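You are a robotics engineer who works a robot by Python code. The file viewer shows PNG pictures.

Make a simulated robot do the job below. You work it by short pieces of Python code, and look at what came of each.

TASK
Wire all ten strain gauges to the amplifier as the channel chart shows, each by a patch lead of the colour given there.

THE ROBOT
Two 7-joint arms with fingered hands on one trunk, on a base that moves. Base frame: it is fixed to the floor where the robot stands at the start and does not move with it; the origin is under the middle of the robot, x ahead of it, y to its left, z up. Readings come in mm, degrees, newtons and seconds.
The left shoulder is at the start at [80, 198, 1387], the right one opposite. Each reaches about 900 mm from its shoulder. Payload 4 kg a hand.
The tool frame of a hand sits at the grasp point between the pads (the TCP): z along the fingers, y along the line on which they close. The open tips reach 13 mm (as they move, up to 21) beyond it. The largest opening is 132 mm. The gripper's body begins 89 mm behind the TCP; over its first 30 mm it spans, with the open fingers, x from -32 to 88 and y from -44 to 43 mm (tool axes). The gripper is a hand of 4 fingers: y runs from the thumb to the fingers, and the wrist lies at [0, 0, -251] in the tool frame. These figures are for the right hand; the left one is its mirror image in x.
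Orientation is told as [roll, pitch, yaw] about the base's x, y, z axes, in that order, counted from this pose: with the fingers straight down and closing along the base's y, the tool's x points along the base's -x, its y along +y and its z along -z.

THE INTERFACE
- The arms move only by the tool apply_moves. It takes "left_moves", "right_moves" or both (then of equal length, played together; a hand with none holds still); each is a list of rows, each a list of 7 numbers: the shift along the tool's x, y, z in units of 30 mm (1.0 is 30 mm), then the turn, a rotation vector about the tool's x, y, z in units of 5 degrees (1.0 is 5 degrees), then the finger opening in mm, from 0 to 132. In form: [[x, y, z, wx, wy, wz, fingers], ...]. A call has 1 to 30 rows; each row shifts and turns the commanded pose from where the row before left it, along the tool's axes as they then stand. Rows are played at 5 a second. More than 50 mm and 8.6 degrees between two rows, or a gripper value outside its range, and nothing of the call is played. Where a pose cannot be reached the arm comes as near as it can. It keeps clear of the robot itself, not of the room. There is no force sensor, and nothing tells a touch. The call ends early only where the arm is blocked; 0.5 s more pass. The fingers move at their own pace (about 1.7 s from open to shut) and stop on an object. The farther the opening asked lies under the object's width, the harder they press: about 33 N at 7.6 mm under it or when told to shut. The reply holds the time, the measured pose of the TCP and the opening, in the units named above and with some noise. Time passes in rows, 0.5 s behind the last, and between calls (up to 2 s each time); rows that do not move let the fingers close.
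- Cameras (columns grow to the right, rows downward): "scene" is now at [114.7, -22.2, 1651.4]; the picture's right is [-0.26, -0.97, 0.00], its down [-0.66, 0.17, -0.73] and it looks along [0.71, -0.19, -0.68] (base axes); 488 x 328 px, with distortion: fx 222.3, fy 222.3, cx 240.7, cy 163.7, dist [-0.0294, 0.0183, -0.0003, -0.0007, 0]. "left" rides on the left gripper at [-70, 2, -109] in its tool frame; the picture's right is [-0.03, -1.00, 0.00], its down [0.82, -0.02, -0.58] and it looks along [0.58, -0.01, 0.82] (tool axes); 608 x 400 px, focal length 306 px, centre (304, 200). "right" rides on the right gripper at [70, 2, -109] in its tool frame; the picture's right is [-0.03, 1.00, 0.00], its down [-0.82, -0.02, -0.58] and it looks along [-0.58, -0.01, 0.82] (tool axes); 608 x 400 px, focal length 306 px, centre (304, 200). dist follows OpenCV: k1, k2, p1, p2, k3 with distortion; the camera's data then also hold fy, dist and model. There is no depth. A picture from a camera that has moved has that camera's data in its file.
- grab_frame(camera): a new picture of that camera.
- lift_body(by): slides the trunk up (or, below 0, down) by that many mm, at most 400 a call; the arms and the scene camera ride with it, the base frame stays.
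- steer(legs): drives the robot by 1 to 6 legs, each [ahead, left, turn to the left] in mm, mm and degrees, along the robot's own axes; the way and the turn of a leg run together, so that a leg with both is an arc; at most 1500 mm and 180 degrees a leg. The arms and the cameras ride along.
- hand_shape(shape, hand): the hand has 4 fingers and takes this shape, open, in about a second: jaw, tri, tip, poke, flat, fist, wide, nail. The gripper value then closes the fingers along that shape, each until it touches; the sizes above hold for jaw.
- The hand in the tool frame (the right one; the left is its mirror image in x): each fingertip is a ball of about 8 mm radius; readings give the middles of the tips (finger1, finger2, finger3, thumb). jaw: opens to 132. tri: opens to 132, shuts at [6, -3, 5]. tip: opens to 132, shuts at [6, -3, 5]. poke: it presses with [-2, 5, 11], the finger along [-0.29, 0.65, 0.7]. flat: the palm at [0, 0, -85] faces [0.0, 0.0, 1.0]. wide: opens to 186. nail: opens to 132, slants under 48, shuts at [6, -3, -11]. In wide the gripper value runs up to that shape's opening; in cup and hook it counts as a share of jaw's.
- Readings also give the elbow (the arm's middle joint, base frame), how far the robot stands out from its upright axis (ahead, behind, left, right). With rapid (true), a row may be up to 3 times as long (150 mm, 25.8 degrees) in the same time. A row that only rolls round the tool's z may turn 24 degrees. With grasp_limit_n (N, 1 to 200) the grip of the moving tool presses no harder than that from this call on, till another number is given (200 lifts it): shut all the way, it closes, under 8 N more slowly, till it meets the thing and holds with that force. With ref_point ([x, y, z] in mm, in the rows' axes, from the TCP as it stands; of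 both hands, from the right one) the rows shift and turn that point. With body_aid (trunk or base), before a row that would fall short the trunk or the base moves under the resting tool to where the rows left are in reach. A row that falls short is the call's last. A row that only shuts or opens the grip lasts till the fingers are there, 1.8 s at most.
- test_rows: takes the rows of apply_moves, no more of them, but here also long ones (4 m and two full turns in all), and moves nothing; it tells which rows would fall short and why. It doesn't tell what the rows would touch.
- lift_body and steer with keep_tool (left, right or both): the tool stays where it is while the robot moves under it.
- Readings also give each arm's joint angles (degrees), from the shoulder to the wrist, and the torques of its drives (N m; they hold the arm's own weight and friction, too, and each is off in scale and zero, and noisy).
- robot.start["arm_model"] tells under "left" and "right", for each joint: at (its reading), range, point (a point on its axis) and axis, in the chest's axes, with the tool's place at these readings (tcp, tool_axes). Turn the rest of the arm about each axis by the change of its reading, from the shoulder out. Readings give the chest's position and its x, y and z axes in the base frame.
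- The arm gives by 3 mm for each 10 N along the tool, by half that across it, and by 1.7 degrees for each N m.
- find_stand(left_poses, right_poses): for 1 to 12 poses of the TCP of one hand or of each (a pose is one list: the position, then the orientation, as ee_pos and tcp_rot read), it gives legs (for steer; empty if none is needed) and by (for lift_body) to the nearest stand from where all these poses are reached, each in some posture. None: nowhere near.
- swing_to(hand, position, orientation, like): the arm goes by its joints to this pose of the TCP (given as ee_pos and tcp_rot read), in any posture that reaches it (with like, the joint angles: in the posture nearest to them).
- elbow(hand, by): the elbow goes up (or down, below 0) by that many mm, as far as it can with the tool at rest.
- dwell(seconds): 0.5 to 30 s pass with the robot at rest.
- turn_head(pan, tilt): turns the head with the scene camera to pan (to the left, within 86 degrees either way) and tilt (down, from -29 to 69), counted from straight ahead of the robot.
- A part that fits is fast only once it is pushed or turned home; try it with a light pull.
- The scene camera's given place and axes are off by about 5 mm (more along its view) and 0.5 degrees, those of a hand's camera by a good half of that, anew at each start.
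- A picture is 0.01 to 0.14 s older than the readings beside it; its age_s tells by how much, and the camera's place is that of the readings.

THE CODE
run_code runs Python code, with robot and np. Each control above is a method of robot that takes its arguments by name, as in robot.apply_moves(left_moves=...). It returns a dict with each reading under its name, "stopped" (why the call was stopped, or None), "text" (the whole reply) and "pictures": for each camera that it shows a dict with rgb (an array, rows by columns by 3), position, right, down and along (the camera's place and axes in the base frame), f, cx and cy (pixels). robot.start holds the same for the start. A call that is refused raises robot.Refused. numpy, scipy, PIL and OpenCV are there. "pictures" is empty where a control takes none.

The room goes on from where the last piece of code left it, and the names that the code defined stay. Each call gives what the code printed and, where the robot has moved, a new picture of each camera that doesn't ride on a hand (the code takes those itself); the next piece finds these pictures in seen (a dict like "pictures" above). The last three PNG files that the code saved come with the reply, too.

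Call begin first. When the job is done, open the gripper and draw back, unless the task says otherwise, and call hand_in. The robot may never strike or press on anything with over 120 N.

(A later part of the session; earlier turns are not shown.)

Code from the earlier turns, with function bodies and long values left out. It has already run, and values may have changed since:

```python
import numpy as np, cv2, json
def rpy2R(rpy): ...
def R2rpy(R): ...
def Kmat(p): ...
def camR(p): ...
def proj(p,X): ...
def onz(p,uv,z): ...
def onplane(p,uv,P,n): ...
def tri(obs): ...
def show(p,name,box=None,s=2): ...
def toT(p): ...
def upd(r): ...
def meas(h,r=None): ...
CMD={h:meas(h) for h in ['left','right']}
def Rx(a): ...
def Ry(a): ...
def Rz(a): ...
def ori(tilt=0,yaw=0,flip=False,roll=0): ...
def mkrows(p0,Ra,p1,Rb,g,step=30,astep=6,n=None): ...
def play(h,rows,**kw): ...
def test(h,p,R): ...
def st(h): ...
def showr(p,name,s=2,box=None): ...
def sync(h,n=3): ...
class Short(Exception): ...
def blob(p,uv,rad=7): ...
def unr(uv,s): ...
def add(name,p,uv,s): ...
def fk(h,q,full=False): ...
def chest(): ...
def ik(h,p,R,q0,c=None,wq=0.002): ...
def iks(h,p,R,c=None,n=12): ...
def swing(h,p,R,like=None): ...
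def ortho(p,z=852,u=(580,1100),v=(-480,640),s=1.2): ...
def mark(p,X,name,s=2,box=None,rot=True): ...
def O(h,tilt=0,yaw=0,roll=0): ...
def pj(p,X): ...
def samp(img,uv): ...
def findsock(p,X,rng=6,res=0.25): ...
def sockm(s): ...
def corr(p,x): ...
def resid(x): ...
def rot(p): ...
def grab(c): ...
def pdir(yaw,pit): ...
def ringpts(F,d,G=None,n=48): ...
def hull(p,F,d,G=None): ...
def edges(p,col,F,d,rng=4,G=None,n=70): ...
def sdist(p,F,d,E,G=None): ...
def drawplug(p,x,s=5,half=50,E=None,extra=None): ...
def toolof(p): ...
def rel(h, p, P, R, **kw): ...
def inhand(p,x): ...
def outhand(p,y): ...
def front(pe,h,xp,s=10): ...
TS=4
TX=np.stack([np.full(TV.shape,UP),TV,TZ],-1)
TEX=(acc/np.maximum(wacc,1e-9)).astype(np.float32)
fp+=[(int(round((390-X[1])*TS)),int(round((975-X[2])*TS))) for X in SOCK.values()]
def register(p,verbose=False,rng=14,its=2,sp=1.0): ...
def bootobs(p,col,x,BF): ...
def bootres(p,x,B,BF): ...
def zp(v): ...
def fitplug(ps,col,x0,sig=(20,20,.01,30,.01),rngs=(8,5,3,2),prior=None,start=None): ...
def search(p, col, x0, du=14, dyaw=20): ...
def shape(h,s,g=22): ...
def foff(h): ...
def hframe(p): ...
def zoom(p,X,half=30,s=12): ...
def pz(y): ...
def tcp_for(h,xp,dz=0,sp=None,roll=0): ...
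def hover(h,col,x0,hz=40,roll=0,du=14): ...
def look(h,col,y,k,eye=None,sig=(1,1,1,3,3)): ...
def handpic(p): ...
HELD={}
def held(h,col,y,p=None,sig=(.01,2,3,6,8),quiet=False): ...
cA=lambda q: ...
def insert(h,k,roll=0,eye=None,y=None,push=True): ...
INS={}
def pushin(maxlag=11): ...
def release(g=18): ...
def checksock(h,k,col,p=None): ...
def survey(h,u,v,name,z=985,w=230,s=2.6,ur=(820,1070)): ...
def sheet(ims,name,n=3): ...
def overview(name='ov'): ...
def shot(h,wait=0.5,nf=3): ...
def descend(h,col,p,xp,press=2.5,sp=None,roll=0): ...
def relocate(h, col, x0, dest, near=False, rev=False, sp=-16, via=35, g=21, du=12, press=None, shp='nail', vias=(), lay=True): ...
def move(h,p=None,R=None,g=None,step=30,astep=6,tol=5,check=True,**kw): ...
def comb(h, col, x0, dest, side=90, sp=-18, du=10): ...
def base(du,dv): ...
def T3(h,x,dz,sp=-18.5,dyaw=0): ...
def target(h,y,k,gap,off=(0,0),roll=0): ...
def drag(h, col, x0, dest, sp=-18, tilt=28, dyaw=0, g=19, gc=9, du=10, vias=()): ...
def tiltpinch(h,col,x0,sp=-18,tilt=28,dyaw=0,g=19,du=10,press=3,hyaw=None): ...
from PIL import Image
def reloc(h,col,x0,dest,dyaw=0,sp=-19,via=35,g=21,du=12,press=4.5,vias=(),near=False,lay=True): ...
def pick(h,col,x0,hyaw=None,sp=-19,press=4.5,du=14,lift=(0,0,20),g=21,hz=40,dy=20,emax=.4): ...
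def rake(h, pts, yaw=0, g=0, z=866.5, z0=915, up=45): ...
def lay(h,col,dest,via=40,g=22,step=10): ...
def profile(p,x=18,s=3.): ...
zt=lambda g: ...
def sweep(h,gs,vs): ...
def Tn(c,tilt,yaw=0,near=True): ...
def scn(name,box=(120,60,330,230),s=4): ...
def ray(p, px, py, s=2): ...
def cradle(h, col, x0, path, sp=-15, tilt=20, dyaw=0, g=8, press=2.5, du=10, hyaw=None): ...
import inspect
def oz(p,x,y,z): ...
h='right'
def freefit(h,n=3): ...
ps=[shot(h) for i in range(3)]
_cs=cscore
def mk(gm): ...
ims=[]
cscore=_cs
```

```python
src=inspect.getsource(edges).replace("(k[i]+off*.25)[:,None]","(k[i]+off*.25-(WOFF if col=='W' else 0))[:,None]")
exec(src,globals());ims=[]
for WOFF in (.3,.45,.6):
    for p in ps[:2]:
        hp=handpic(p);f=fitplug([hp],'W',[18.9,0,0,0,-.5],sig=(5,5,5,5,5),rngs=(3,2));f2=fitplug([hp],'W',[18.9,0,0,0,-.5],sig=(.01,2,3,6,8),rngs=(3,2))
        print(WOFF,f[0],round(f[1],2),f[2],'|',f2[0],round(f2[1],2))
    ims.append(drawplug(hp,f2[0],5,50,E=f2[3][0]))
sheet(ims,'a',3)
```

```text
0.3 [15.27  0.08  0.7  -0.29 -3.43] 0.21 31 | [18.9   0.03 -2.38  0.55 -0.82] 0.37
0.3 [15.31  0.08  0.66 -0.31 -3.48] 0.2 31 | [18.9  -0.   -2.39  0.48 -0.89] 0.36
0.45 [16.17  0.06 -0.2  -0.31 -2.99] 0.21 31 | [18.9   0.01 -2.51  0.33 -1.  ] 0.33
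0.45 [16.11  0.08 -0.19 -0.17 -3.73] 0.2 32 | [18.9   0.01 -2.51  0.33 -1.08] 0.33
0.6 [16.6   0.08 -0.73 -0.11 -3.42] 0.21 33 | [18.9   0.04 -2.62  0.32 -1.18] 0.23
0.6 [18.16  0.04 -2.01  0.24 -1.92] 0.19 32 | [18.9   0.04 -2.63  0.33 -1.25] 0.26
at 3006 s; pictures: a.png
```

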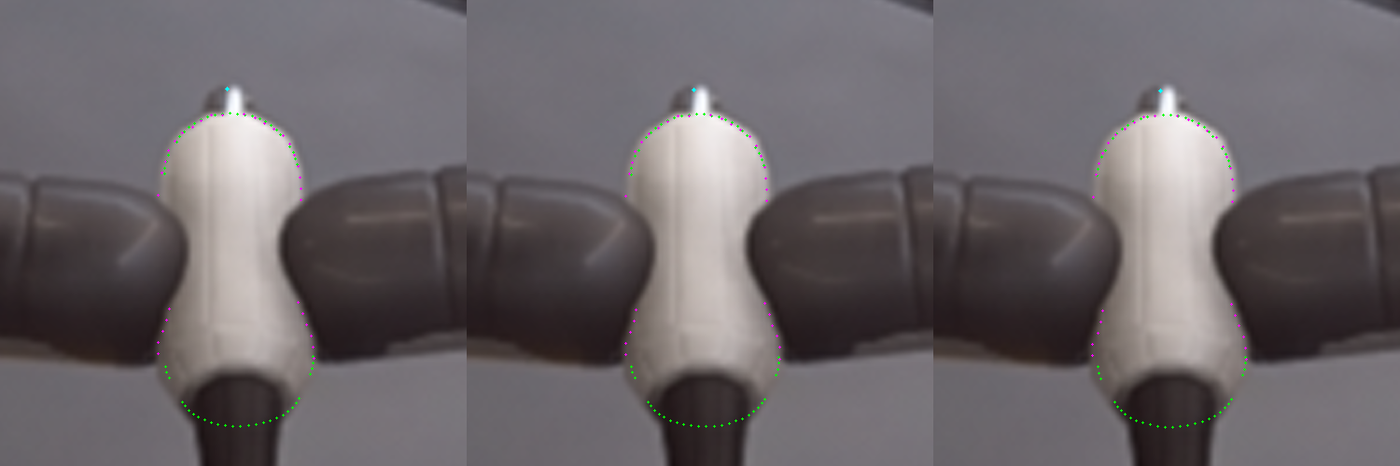

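```python
WOFF=.5
p,xp,y,e,n=held(h,'W',np.array([17.2,0,-1,0,-2]));HELD[h]=('W',y)
P,R=target(h,HELD[h][1],'c7',20,roll=18);up=R@O(h).T@[0,0,1.]
move(h,[975,-270,950],O(h,0,-20,10),step=10,astep=4)
move(h,P+30*up+[-3,0,0],R,step=8,astep=4)
print(freefit(h))
insert(h,'c7',roll=18,push=False)
showr(INS['p'],'a',2);sheet(INS['ims'],'ins',1);overview('ov')
```

```text
held [17.2   0.07 -1.15  0.12 -2.72] 0.2 33
  free [15.78 -0.07 -0.07 -0.61 -3.59] 0.13 41
  free [15.76 -0.15 -0.11 -0.85 -3.54] 0.16 42
  free [15.62 -0.23 -0.27 -1.21 -4.24] 0.21 43
[15.72 -0.15 -0.15 -0.89 -3.79]
held [17.2  -0.2  -1.81 -0.93 -2.69] 0.3 43
 tip [-7.36 -0.83  0.23] [-0.3 -0. ] 25
 tip [-2.61  0.34 -0.53] [-0.8  1.3] 23
 tip [-1.62  0.6  -0.67] [-0.2  0.2] 22
 tip [-1.42 -0.42 -0.29] [-0.8  1.5] 21
at 3039 s; pictures: scene, a.png, ins.png, ov.png
```

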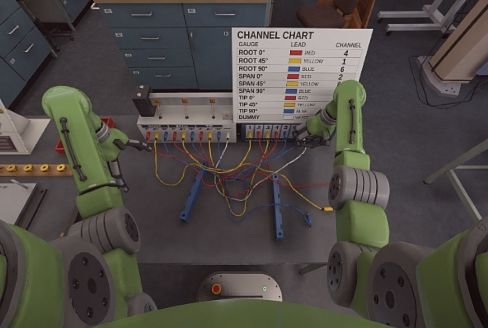

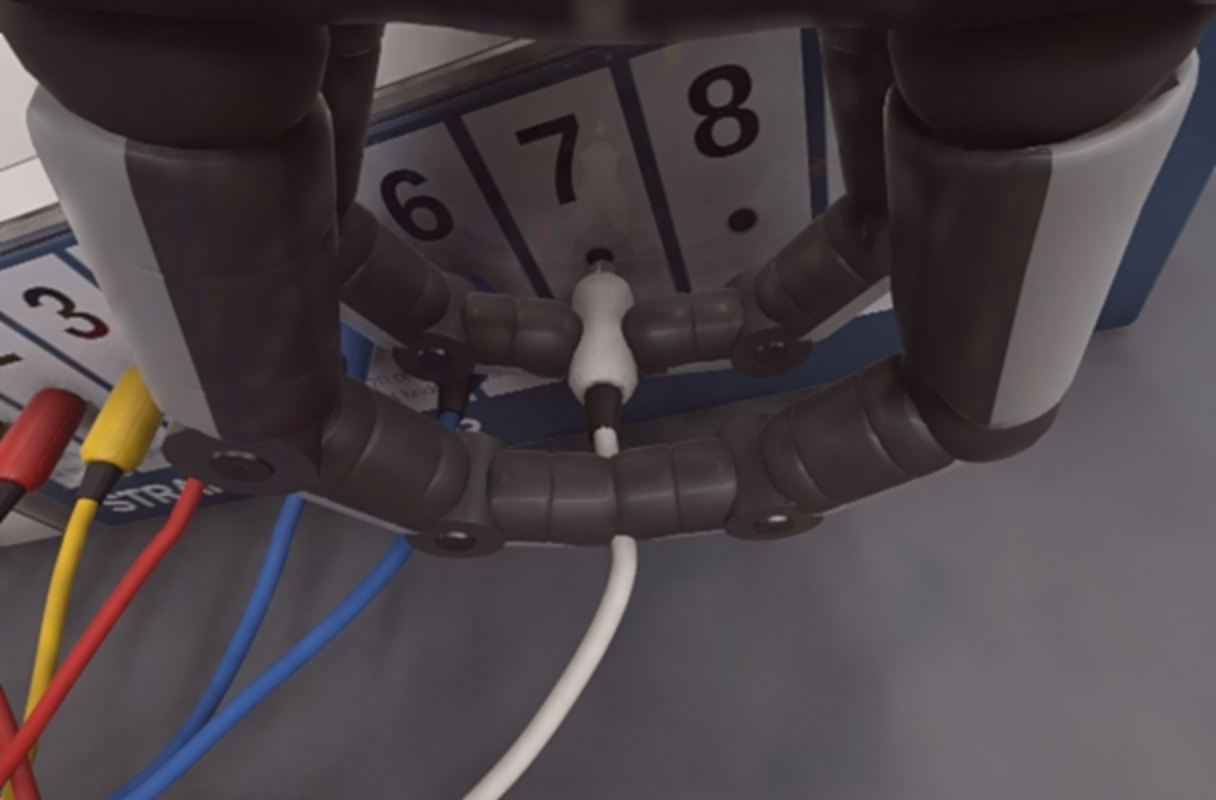

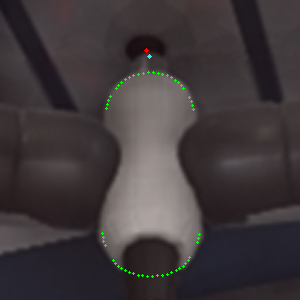

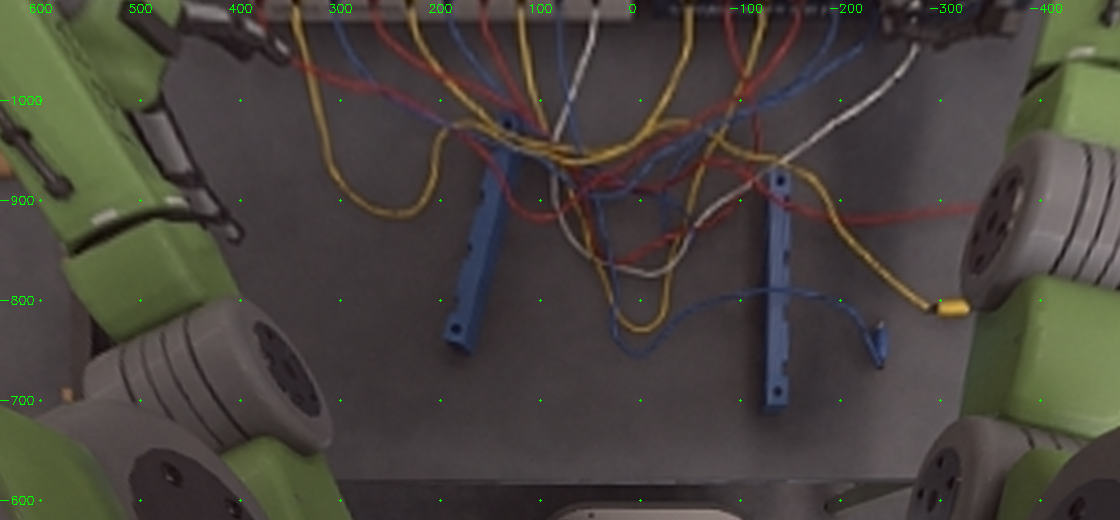

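```python
move(h,CMD[h][0]+[0,.25,0]);INS['hz']=INS['hz']+[0,-.4]
ok=pushin();print(ok)
```

```text
dep 0.7 lag -0.1 tip [ 0.7 -0.1 -0.5] ang [-0.3  0.7] inh [17.2 -0.2 -2.  -0.9 -2.1] 0.32 43 20
  dep 2.2 lag 0.4 tip [ 2.2  0.5 -0.7] ang [ 0.3 -0.1] inh [17.2 -0.  -2.2 -0.6 -3.1] 0.31 41 21
  dep 2.8 lag 1.2 tip [ 3.3  0.5 -0.6] ang [0.1 0.4] inh [17.2 -0.1 -2.1 -0.5 -2.5] 0.27 41 20
  dep 4.5 lag 1.3 tip [ 5.2  0.6 -0.8] ang [ 0.5 -0.1] inh [17.2  0.  -2.4 -0.4 -3.2] 0.35 42 20
  dep 5.3 lag 2.6 tip [ 6.   0.5 -0.8] ang [0.  0.5] inh [17.2 -0.  -2.3 -0.6 -2.4] 0.32 41 20
  dep 6.5 lag 3.1 tip [ 7.5  0.7 -1. ] ang [0.1 0.5] inh [17.2  0.  -2.4 -0.6 -2.6] 0.37 41 20
  dep 9.5 lag 2.3 tip [10.3  0.5 -0.9] ang [-0.   0.1] inh [17.2 -0.  -2.5 -0.7 -2.8] 0.29 41 19
  dep 10.2 lag 3.1 tip [11.   0.6 -0.9] ang [0.2 0.1] inh [17.2  0.1 -2.5 -0.6 -2.9] 0.28 40 20
  dep 10.5 lag 4.1 tip [11.4  0.5 -1. ] ang [-0.2  0.3] inh [17.2  0.  -2.4 -0.9 -2.6] 0.3 41 20
True
at 3053 s; pictures: scene, ins.png
```

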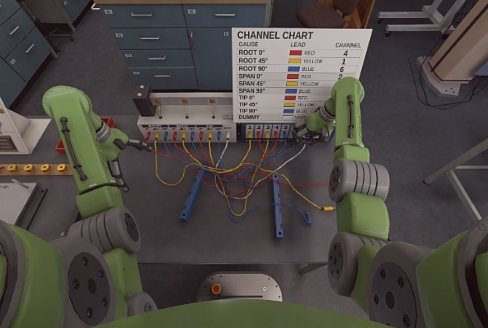

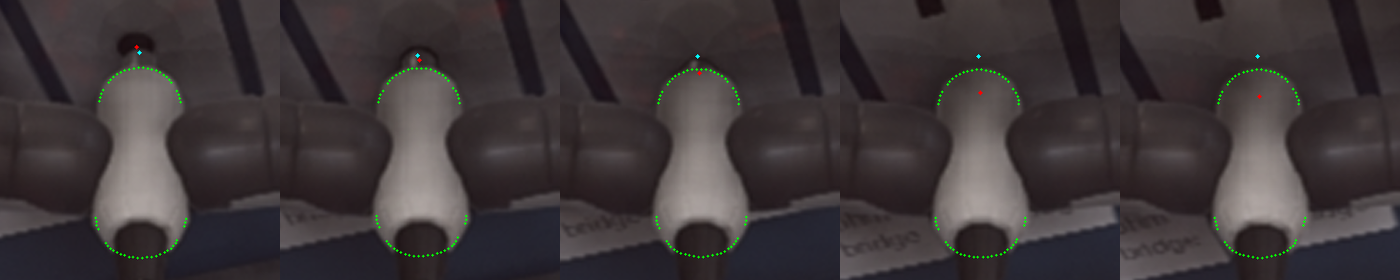

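```python
p,xp=release();showr(p,'a',2)
move(h,CMD[h][0]+[-40,0,45],step=15)
move(h,[930,-280,1010],O(h,0),g=60,step=25)
move('left',[900,380,1020],O('left',10,-30),g=60,step=25)
base(-170,-40)
p=survey(h,745,-285,'s',z=1000,w=180,s=3,ur=(690,940));overview('ov')
```

```text
after pull dep 10.3
c7 W face-socket [-0.51  0.13 -0.  ] [0.3 0.3] 0.21 46 23
chest [ 250.13  -50.7  1328.9 ]
at 3069 s; pictures: scene, a.png, s.png, ov.png
```

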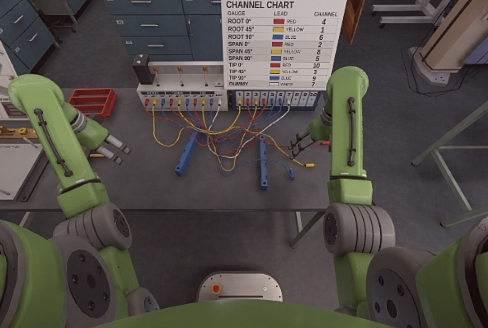

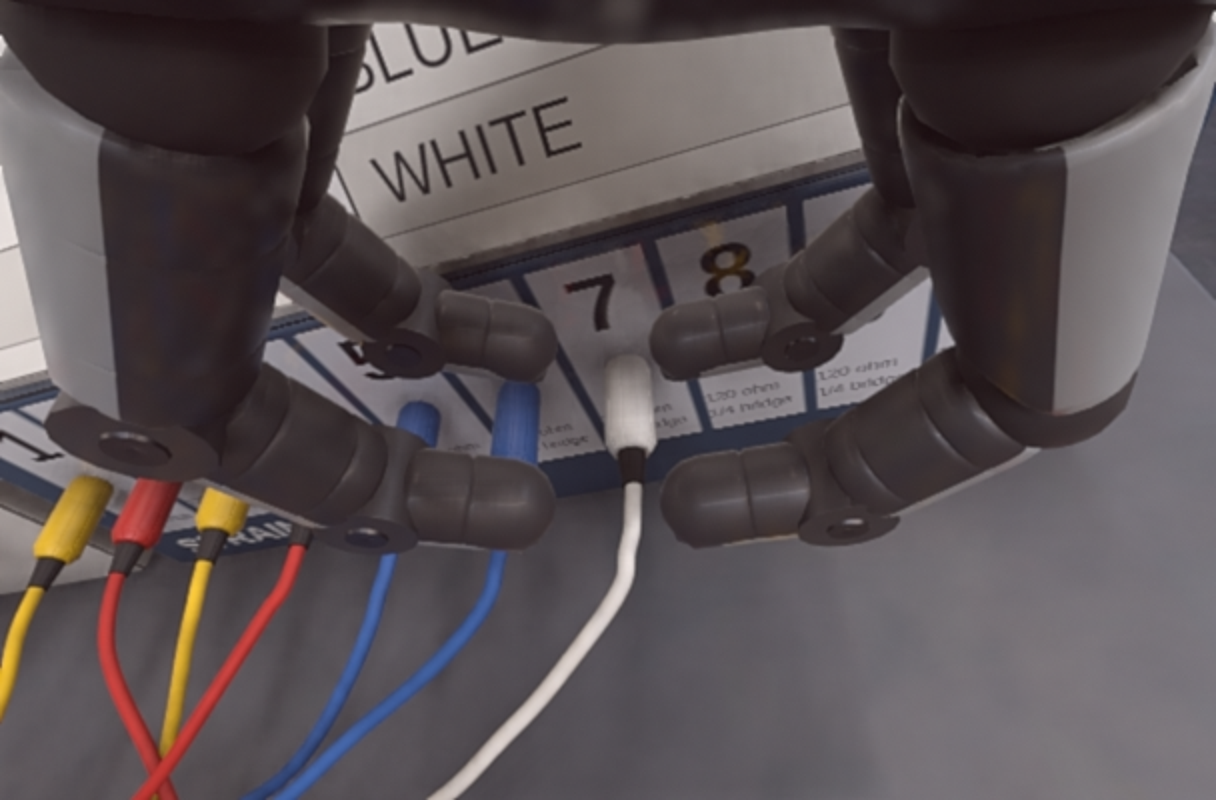

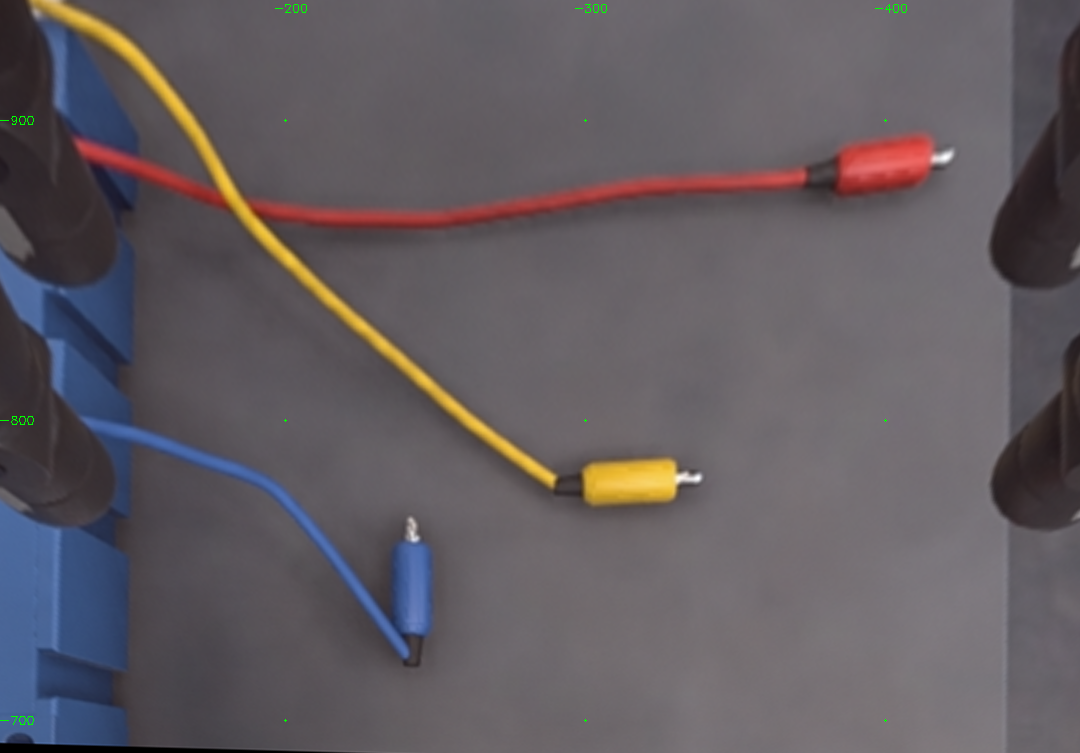

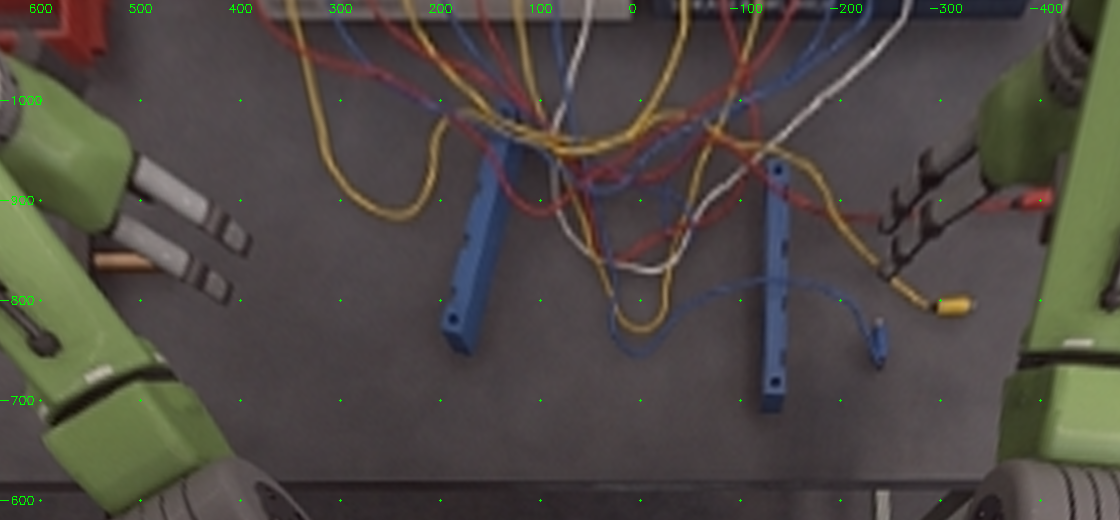

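```python
move(h,[775,-290,960],O(h,0,-60),g=60,step=25)
y=pick(h,'Y',[781,-330,-88],hyaw=-99,hz=45,g=22)
```

```text
hover [ 779.75 -327.54  857.82  -87.11   -0.  ] 0.11 60 0
down 0.07 57 0 [20.08  3.17 -0.95 12.21  0.16]
held [20.55  0.25 -0.   -0.16 -1.05] 0.18 42
free fit [20.5   0.26  0.03 -0.13 -1.09]
held [20.52  0.26  0.01 -0.11 -1.09] 0.19 42
seat 0.4
at 3086 s; pictures: scene, pick.png
```

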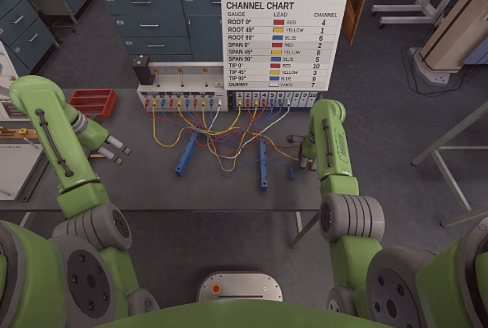

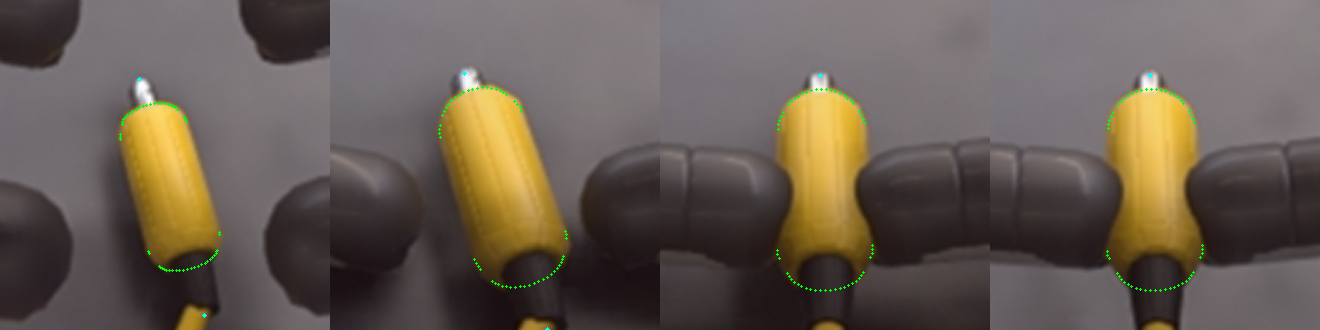

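```python
move(h,[805,-305,955],O(h,0,-90),step=10,astep=4)
base(168,0);print(CMD[h][0])
p,xp,y,e,n=held(h,'Y',HELD[h][1]);HELD[h]=('Y',y);showr(p,'b',1.2)
P,R=target(h,HELD[h][1],'c8',20,roll=18);up=R@O(h).T@[0,0,1.]
move(h,[978,-305,960],O(h,0,-40,5),step=10,astep=5)
move(h,P+32*up+[-5,0,0],R,step=8,astep=4)
print(freefit(h,2))
insert(h,'c8',roll=18,push=False)
showr(INS['p'],'a',2);overview('ov')
```

```text
chest [ 418.29  -49.9  1329.8 ]
[ 972.58 -306.61  956.8 ]
held [20.52  0.21  0.19 -0.26 -0.6 ] 0.24 43
  free [18.95  0.34  1.19  0.02 -1.92] 0.13 43
  free [19.09  0.33  1.05 -0.03 -1.84] 0.15 43
[19.02  0.34  1.12 -0.01 -1.88]
held [20.52  0.33  0.02  0.09  0.56] 0.16 42
 tip [-7.34  0.11 -0.28] [-0.1  0.4] 14
 tip [-3.08  0.26 -0.15] [-0.1  0.6] 16
 tip [-0.75  0.44 -0.  ] [-0.   0.6] 17
at 3109 s; pictures: scene, b.png, a.png, ov.png
```

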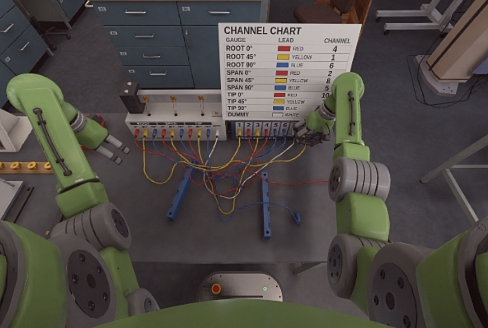

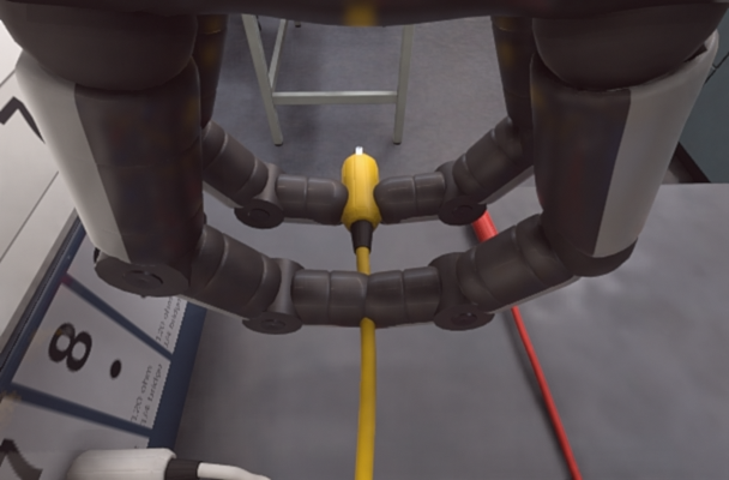

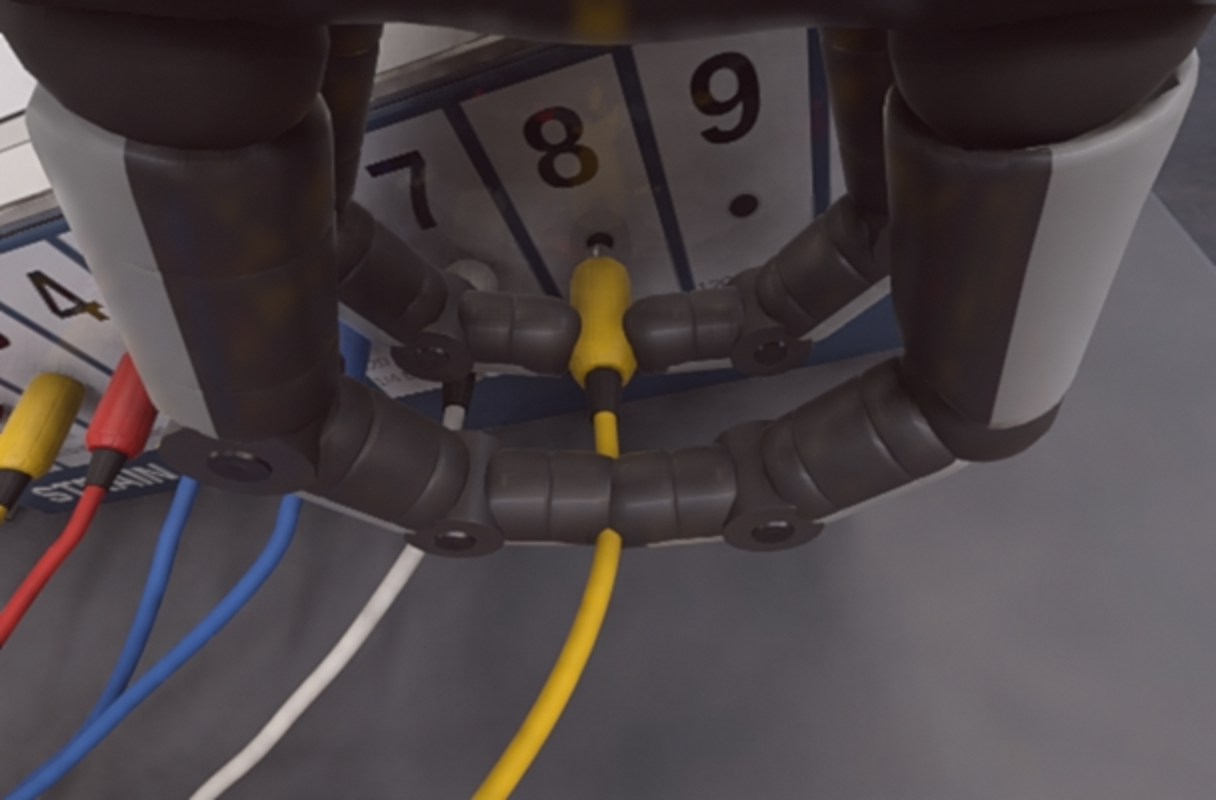

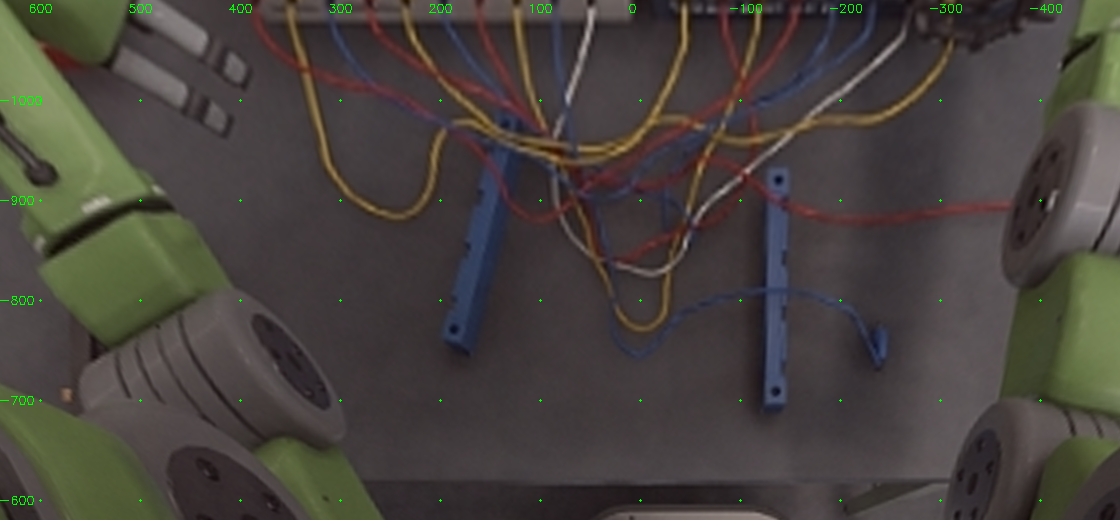

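```python
move(h,CMD[h][0]+[0,-.3,-.4]);INS['hz']=INS['hz']+[0,-.4]
ok=pushin();print(ok)
if ok:
    p,xp=release();showr(p,'a',2)
```

```text
dep 0.5 lag 0.8 tip [ 0.5 -0.3 -0.7] ang [0.1 0.1] inh [20.5  0.3 -0.   0.1  0.9] 0.13 43 19
  dep 2.5 lag 0.7 tip [2.5 0.2 0.1] ang [0.2 0.9] inh [20.5  0.5  0.2  0.4  1.5] 0.15 44 16
  dep 3.8 lag 1.5 tip [3.8 0.1 0. ] ang [0.2 0.9] inh [20.5  0.5  0.2  0.4  1.5] 0.14 43 12
  dep 5.2 lag 2.0 tip [5.2 0.1 0. ] ang [-0.2  2.3] inh [20.5  0.5  0.4  0.4  2.9] 0.12 45 12
  dep 5.9 lag 2.9 tip [ 6.3  0.3 -0.4] ang [0.2 0.7] inh [20.5  0.5  0.1  0.3  1.3] 0.23 43 10
  dep 6.7 lag 4.0 tip [ 7.3  0.4 -0.6] ang [0.8 1. ] inh [20.5  0.7  0.   0.9  1.5] 0.22 44 9
  dep 10.2 lag 2.1 tip [11.2  0.6 -1. ] ang [0.5 0.2] inh [20.5  0.5 -0.2  0.4  0.9] 0.18 43 8
  dep 10.3 lag 3.6 tip [11.2  0.6 -0.9] ang [0.6 0.4] inh [20.5  0.6 -0.2  0.5  1. ] 0.2 44 7
True
  after pull dep 10.0
c8 Y face-socket [-0.84 -0.24 -0.  ] [ 1.9 -0.2] 0.14 60 22
at 3123 s; pictures: scene, ins.png, a.png
```

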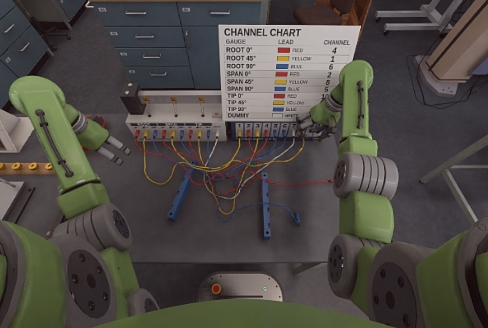

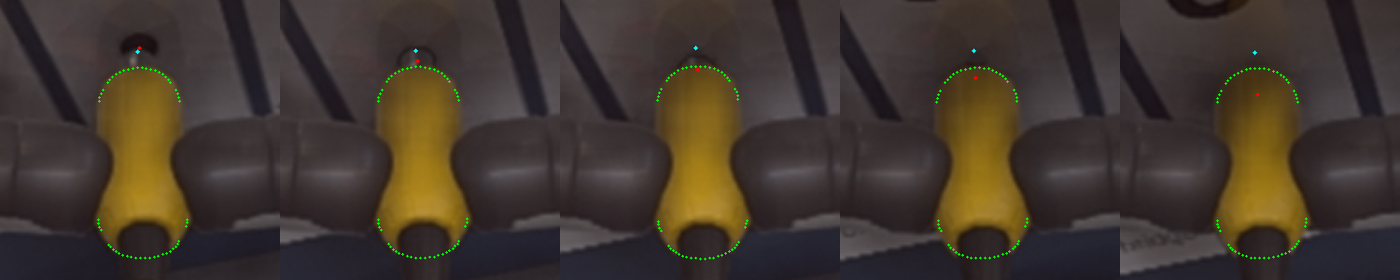

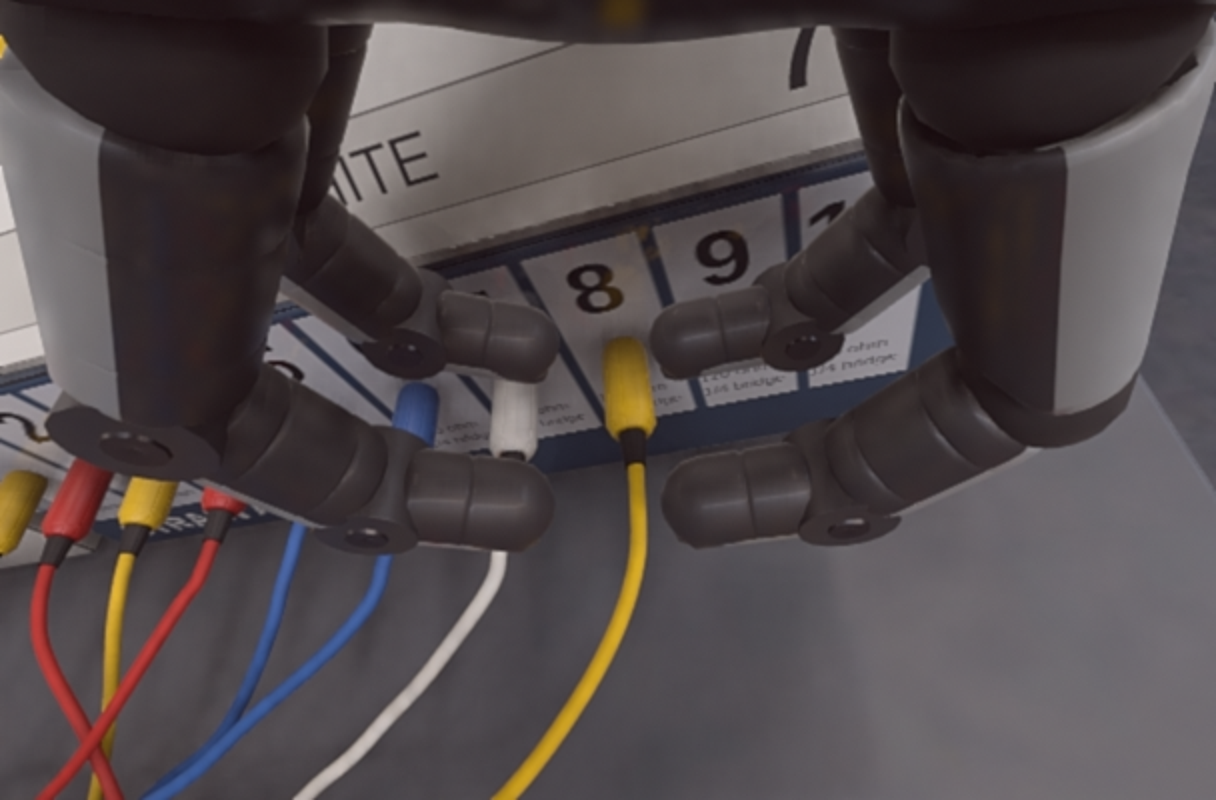

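```python
move(h,CMD[h][0]+[-40,0,45],step=15)
move(h,[930,-290,1010],O(h,0),g=60,step=25)
base(-180,0)
xB3=cradle(h,'B',[760,-242,0],[(758,-262,-25),(748,-283,-50),(735,-300,-75),(720,-314,-100),(706,-322,-115)],sp=-14,press=4)
print(xB3);p=shot(h);showr(p,'a',1.5);overview('ov')
```

```text
chest [ 237.6   -49.11 1323.  ]
hover [ 757.95 -240.22  857.96   -0.19    0.  ] 0.08 53 0
laid [ 725.19 -310.84  857.83 -125.95   -0.  ] 0.11 61
[ 725.19 -310.84 -125.95]
at 3156 s; pictures: scene, reloc.png, a.png, ov.png
```

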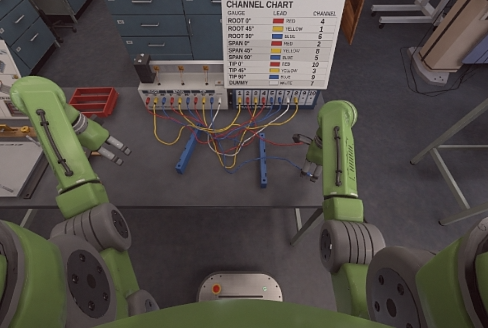

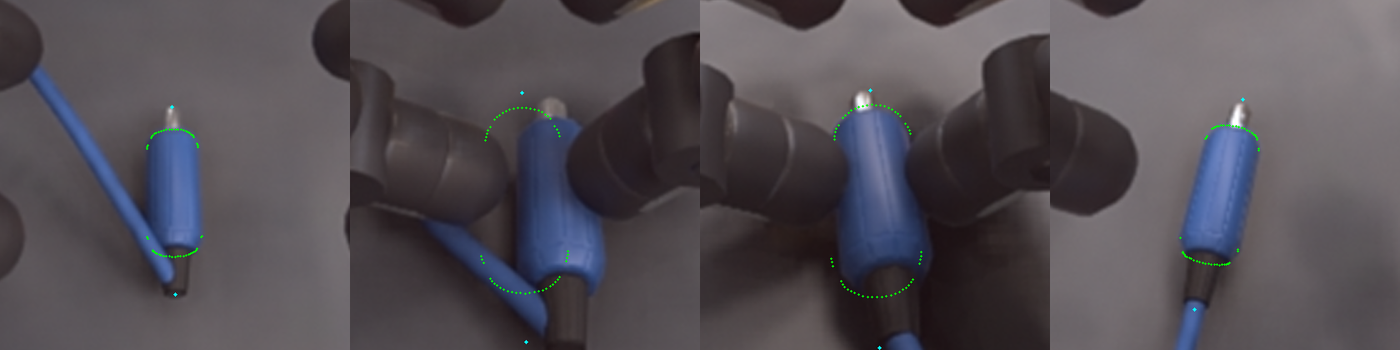

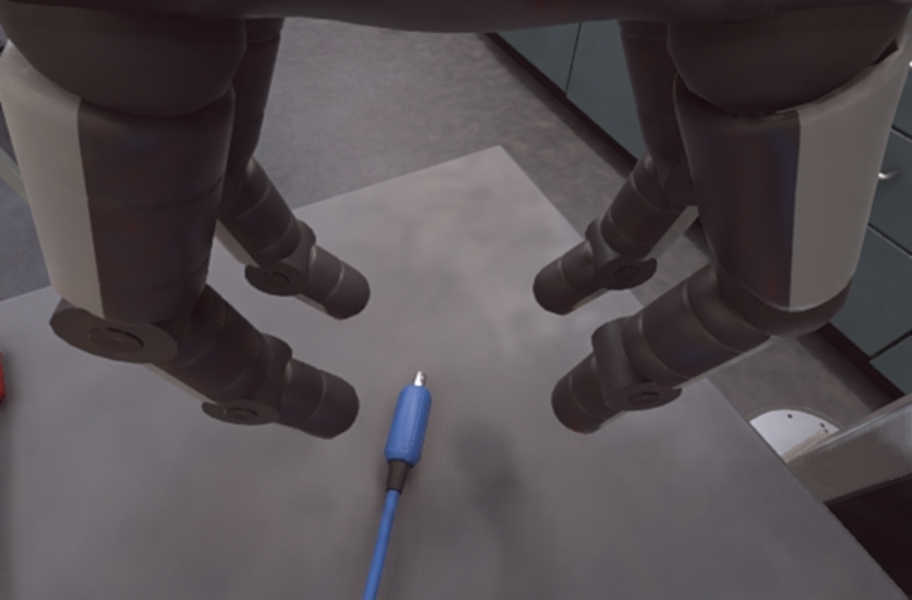

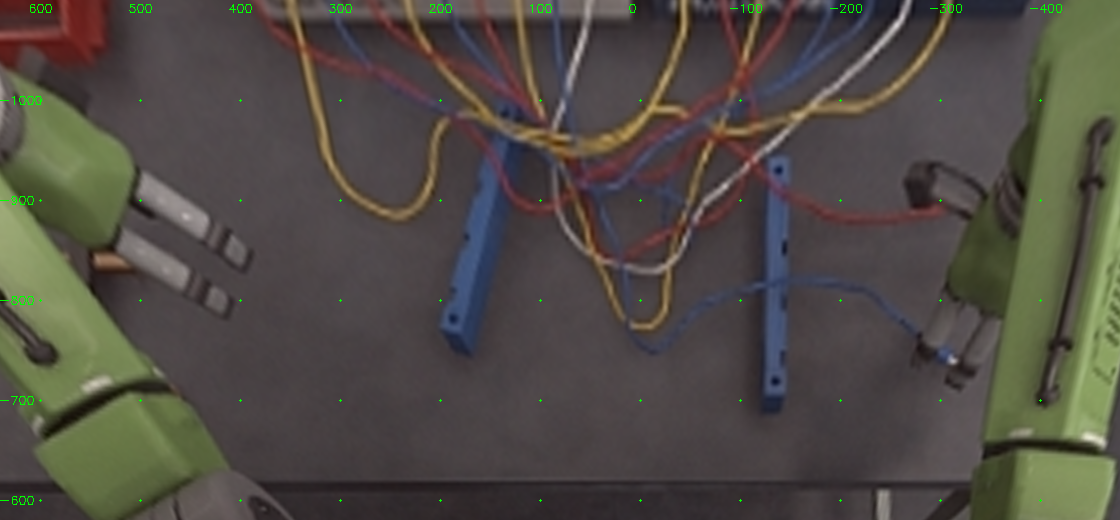

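```python
y=pick(h,'B',[725,-311,-126],hyaw=-122,hz=45)
```

```text
hover [ 725.05 -309.12  857.85 -125.32   -0.  ] 0.14 58 0
down 0.15 57 0 [19.77 -1.62 -0.67 -3.39  0.11]
held [19.77  0.39  1.11  0.46 -4.76] 0.23 52
free fit [19.28  0.39  1.51  0.41 -5.16]
held [19.48  0.39  1.35  0.43 -4.97] 0.23 52
seat 3.0
at 3171 s; pictures: scene, pick.png
```

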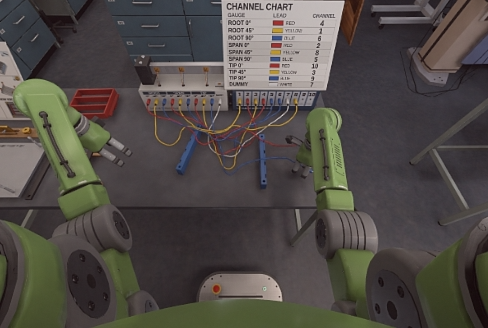

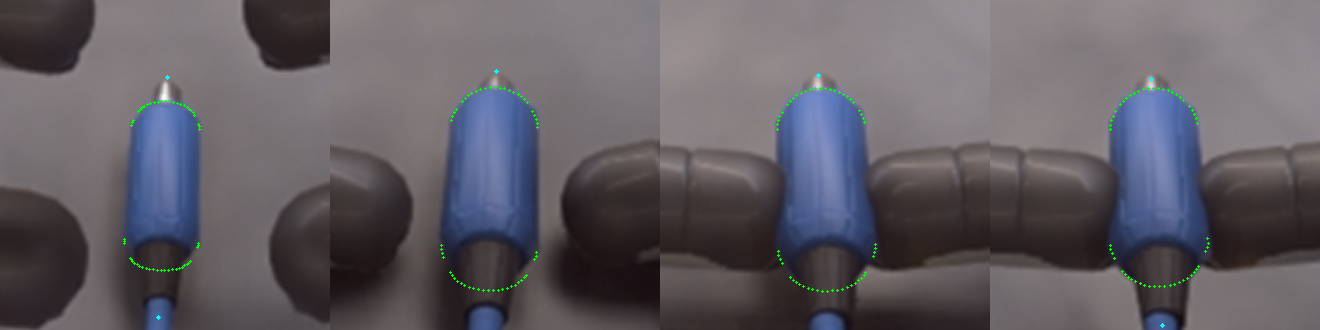

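```python
xB3=lay(h,'B',(775,-350,-100),via=25)
p=shot(h);xx=np.array([xB3[0],xB3[1],zp(xB3[1]),xB3[2],0.])
f=fitplug([p],'B',xx,sig=(20,20,.01,30,15),rngs=(5,3,2));print(f[:3]);sheet([drawplug(p,f[0],4,70),p['rgb'][::-1,::-1][:,24:584].repeat(1,0) if False else drawplug(p,xx,4,70)],'a',2)
```

```text
laid [ 774.59 -345.79  857.79 -107.14   -0.  ] 0.24 60
(array([ 774.34, -346.3 ,  857.8 , -107.64,    6.64]), 0.18896947095665662, 60)
at 3177 s; pictures: scene, a.png
```

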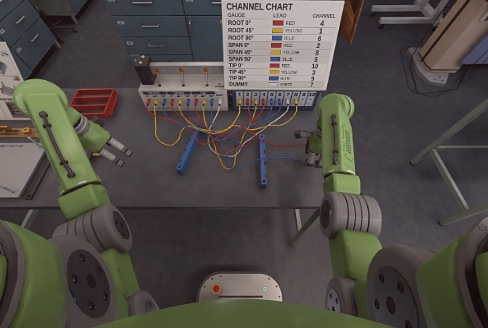

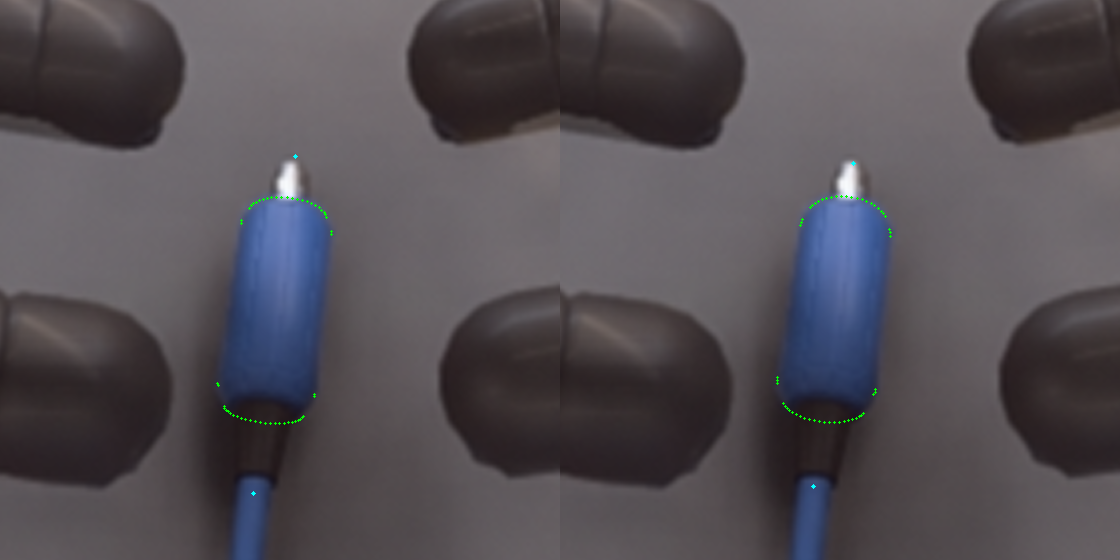

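```python
y=pick(h,'B',xB3,hz=45)
```

```text
hover [ 774.24 -347.02  857.8  -107.22    0.  ] 0.08 60 0
down 0.14 59 0 [18.5  -0.47 -0.01  0.56 -0.41]
held [18.5   0.41  0.44  0.15 -1.82] 0.17 37
free fit [20.38  0.35 -1.06  0.2   0.06]
held [19.63  0.37 -0.45  0.14 -0.63] 0.13 39
seat -0.2
at 3188 s; pictures: scene, pick.png
```

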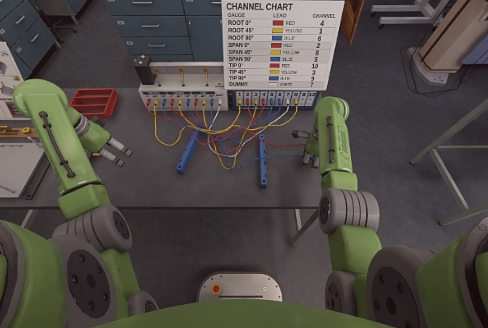

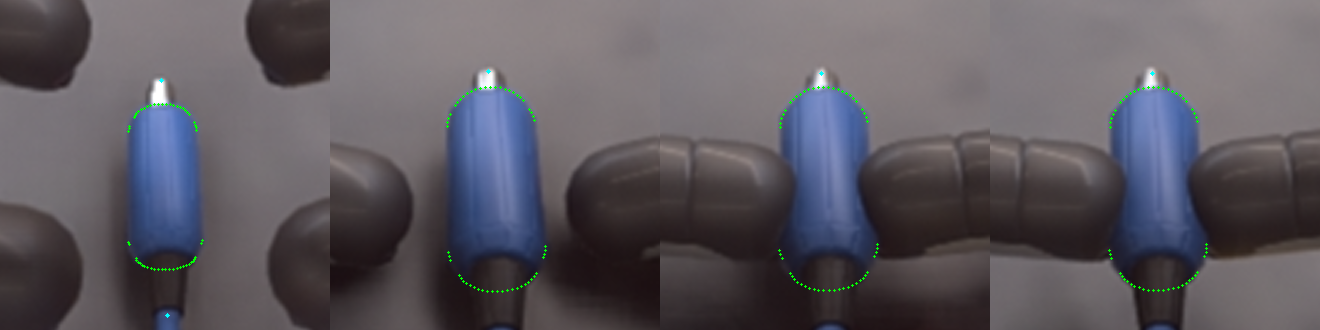

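```python
p,xp,y,e,n=held(h,'B',np.array([18.8,.37,.2,.1,-1.4]));HELD[h]=('B',y)
move(h,[800,-320,960],O(h,0,-85),step=10,astep=4)
base(175,-15);print(CMD[h][0])
p,xp,y,e,n=held(h,'B',HELD[h][1]);HELD[h]=('B',y);overview('ov')
print(TEX.shape,TS,TX[0,0],TX[-1,-1],len(fp))
im=cv2.cvtColor(np.clip(TEX,0,255).astype('uint8'),cv2.COLOR_GRAY2RGB)
for i,j in fp: cv2.circle(im,(int(i),int(j)),3,(255,0,0),-1)
Image.fromarray(im[:,-1100:]).save('a.png')
```

```text
held [18.8   0.41  0.19  0.16 -1.49] 0.16 38
chest [ 412.1  -64.9 1337.3]
[ 974.73 -335.75  960.5 ]
held [18.8   0.29  0.42 -0.19 -1.16] 0.15 40
(500, 3160) 4 [1067.67  390.    975.  ] [1067.67 -399.75  850.25] 238
at 3200 s; pictures: scene, ov.png, a.png
```

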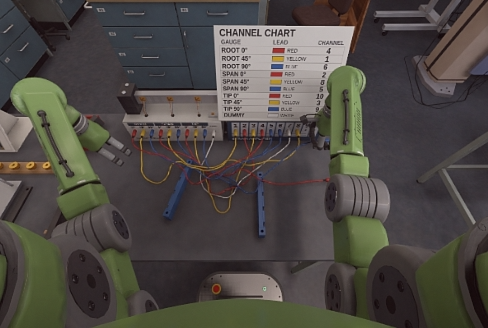

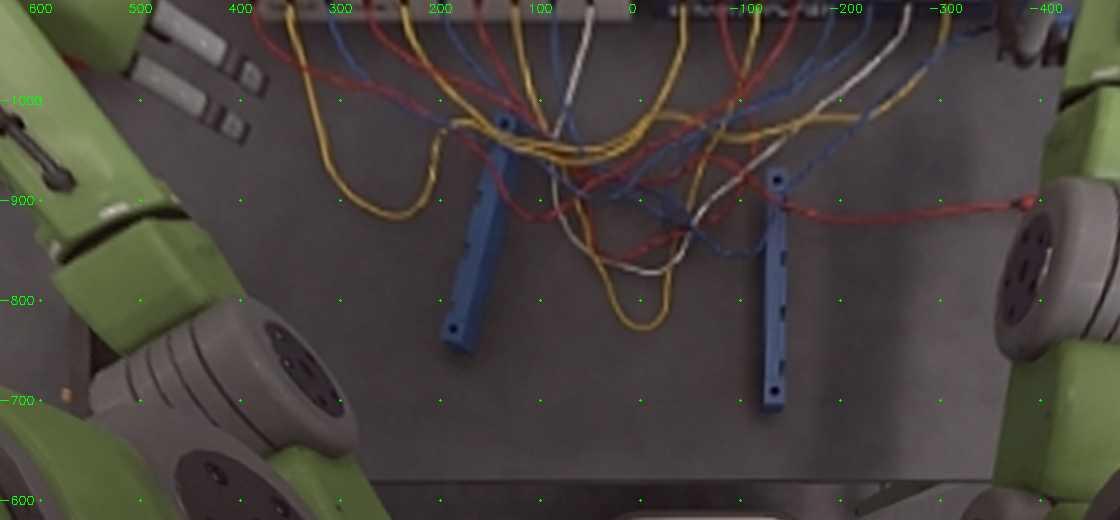

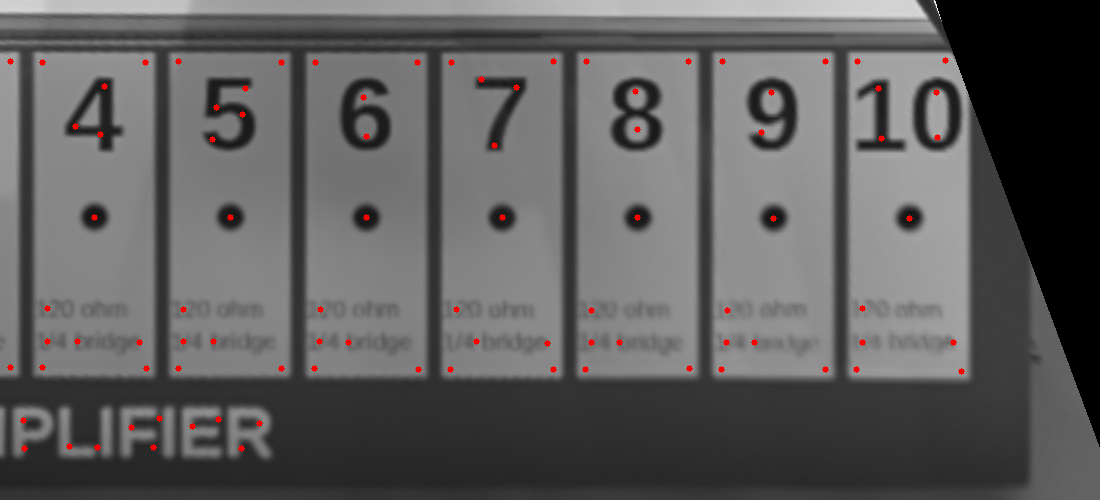

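```python
extra=[(x+2060,y_) for cx in (637,773) for x,y_ in ((cx-18,95),(cx+18,95),(cx-18,138),(cx+18,138),(cx,115))]+[(x+2060,y_) for x,y_ in ((862,95),(895,95),(865,140),(900,140),(918,100),(918,135),(945,140),(885,115))]
fp=[tuple(int(v) for v in a) for a in fp]+extra
P,R=target(h,HELD[h][1],'c9',20,roll=18);up=R@O(h).T@[0,0,1.]
move(h,[980,-335,960],O(h,0,-40,5),step=10,astep=5)
move(h,P+32*up+[-5,0,0],R,step=8,astep=4)
print(freefit(h,2))
insert(h,'c9',roll=18,push=False)
showr(INS['p'],'a',2);sheet(INS['ims'],'ins',1);overview('ov')
```

```text
free [20.12  0.32 -0.75  0.15 -0.  ] 0.15 41
  free [20.03  0.34 -0.7   0.22 -0.33] 0.16 41
[20.08  0.33 -0.73  0.18 -0.17]
held [18.8   0.35  0.35 -0.07 -0.78] 0.18 41
 tip [-6.94 -0.07  0.02] [0.3 0.2] 40
 tip [-3.11  0.2   0.04] [0.3 0.1] 36
 tip [-1.18  0.24  0.13] [0.1 0.2] 34
at 3212 s; pictures: scene, a.png, ins.png, ov.png
```

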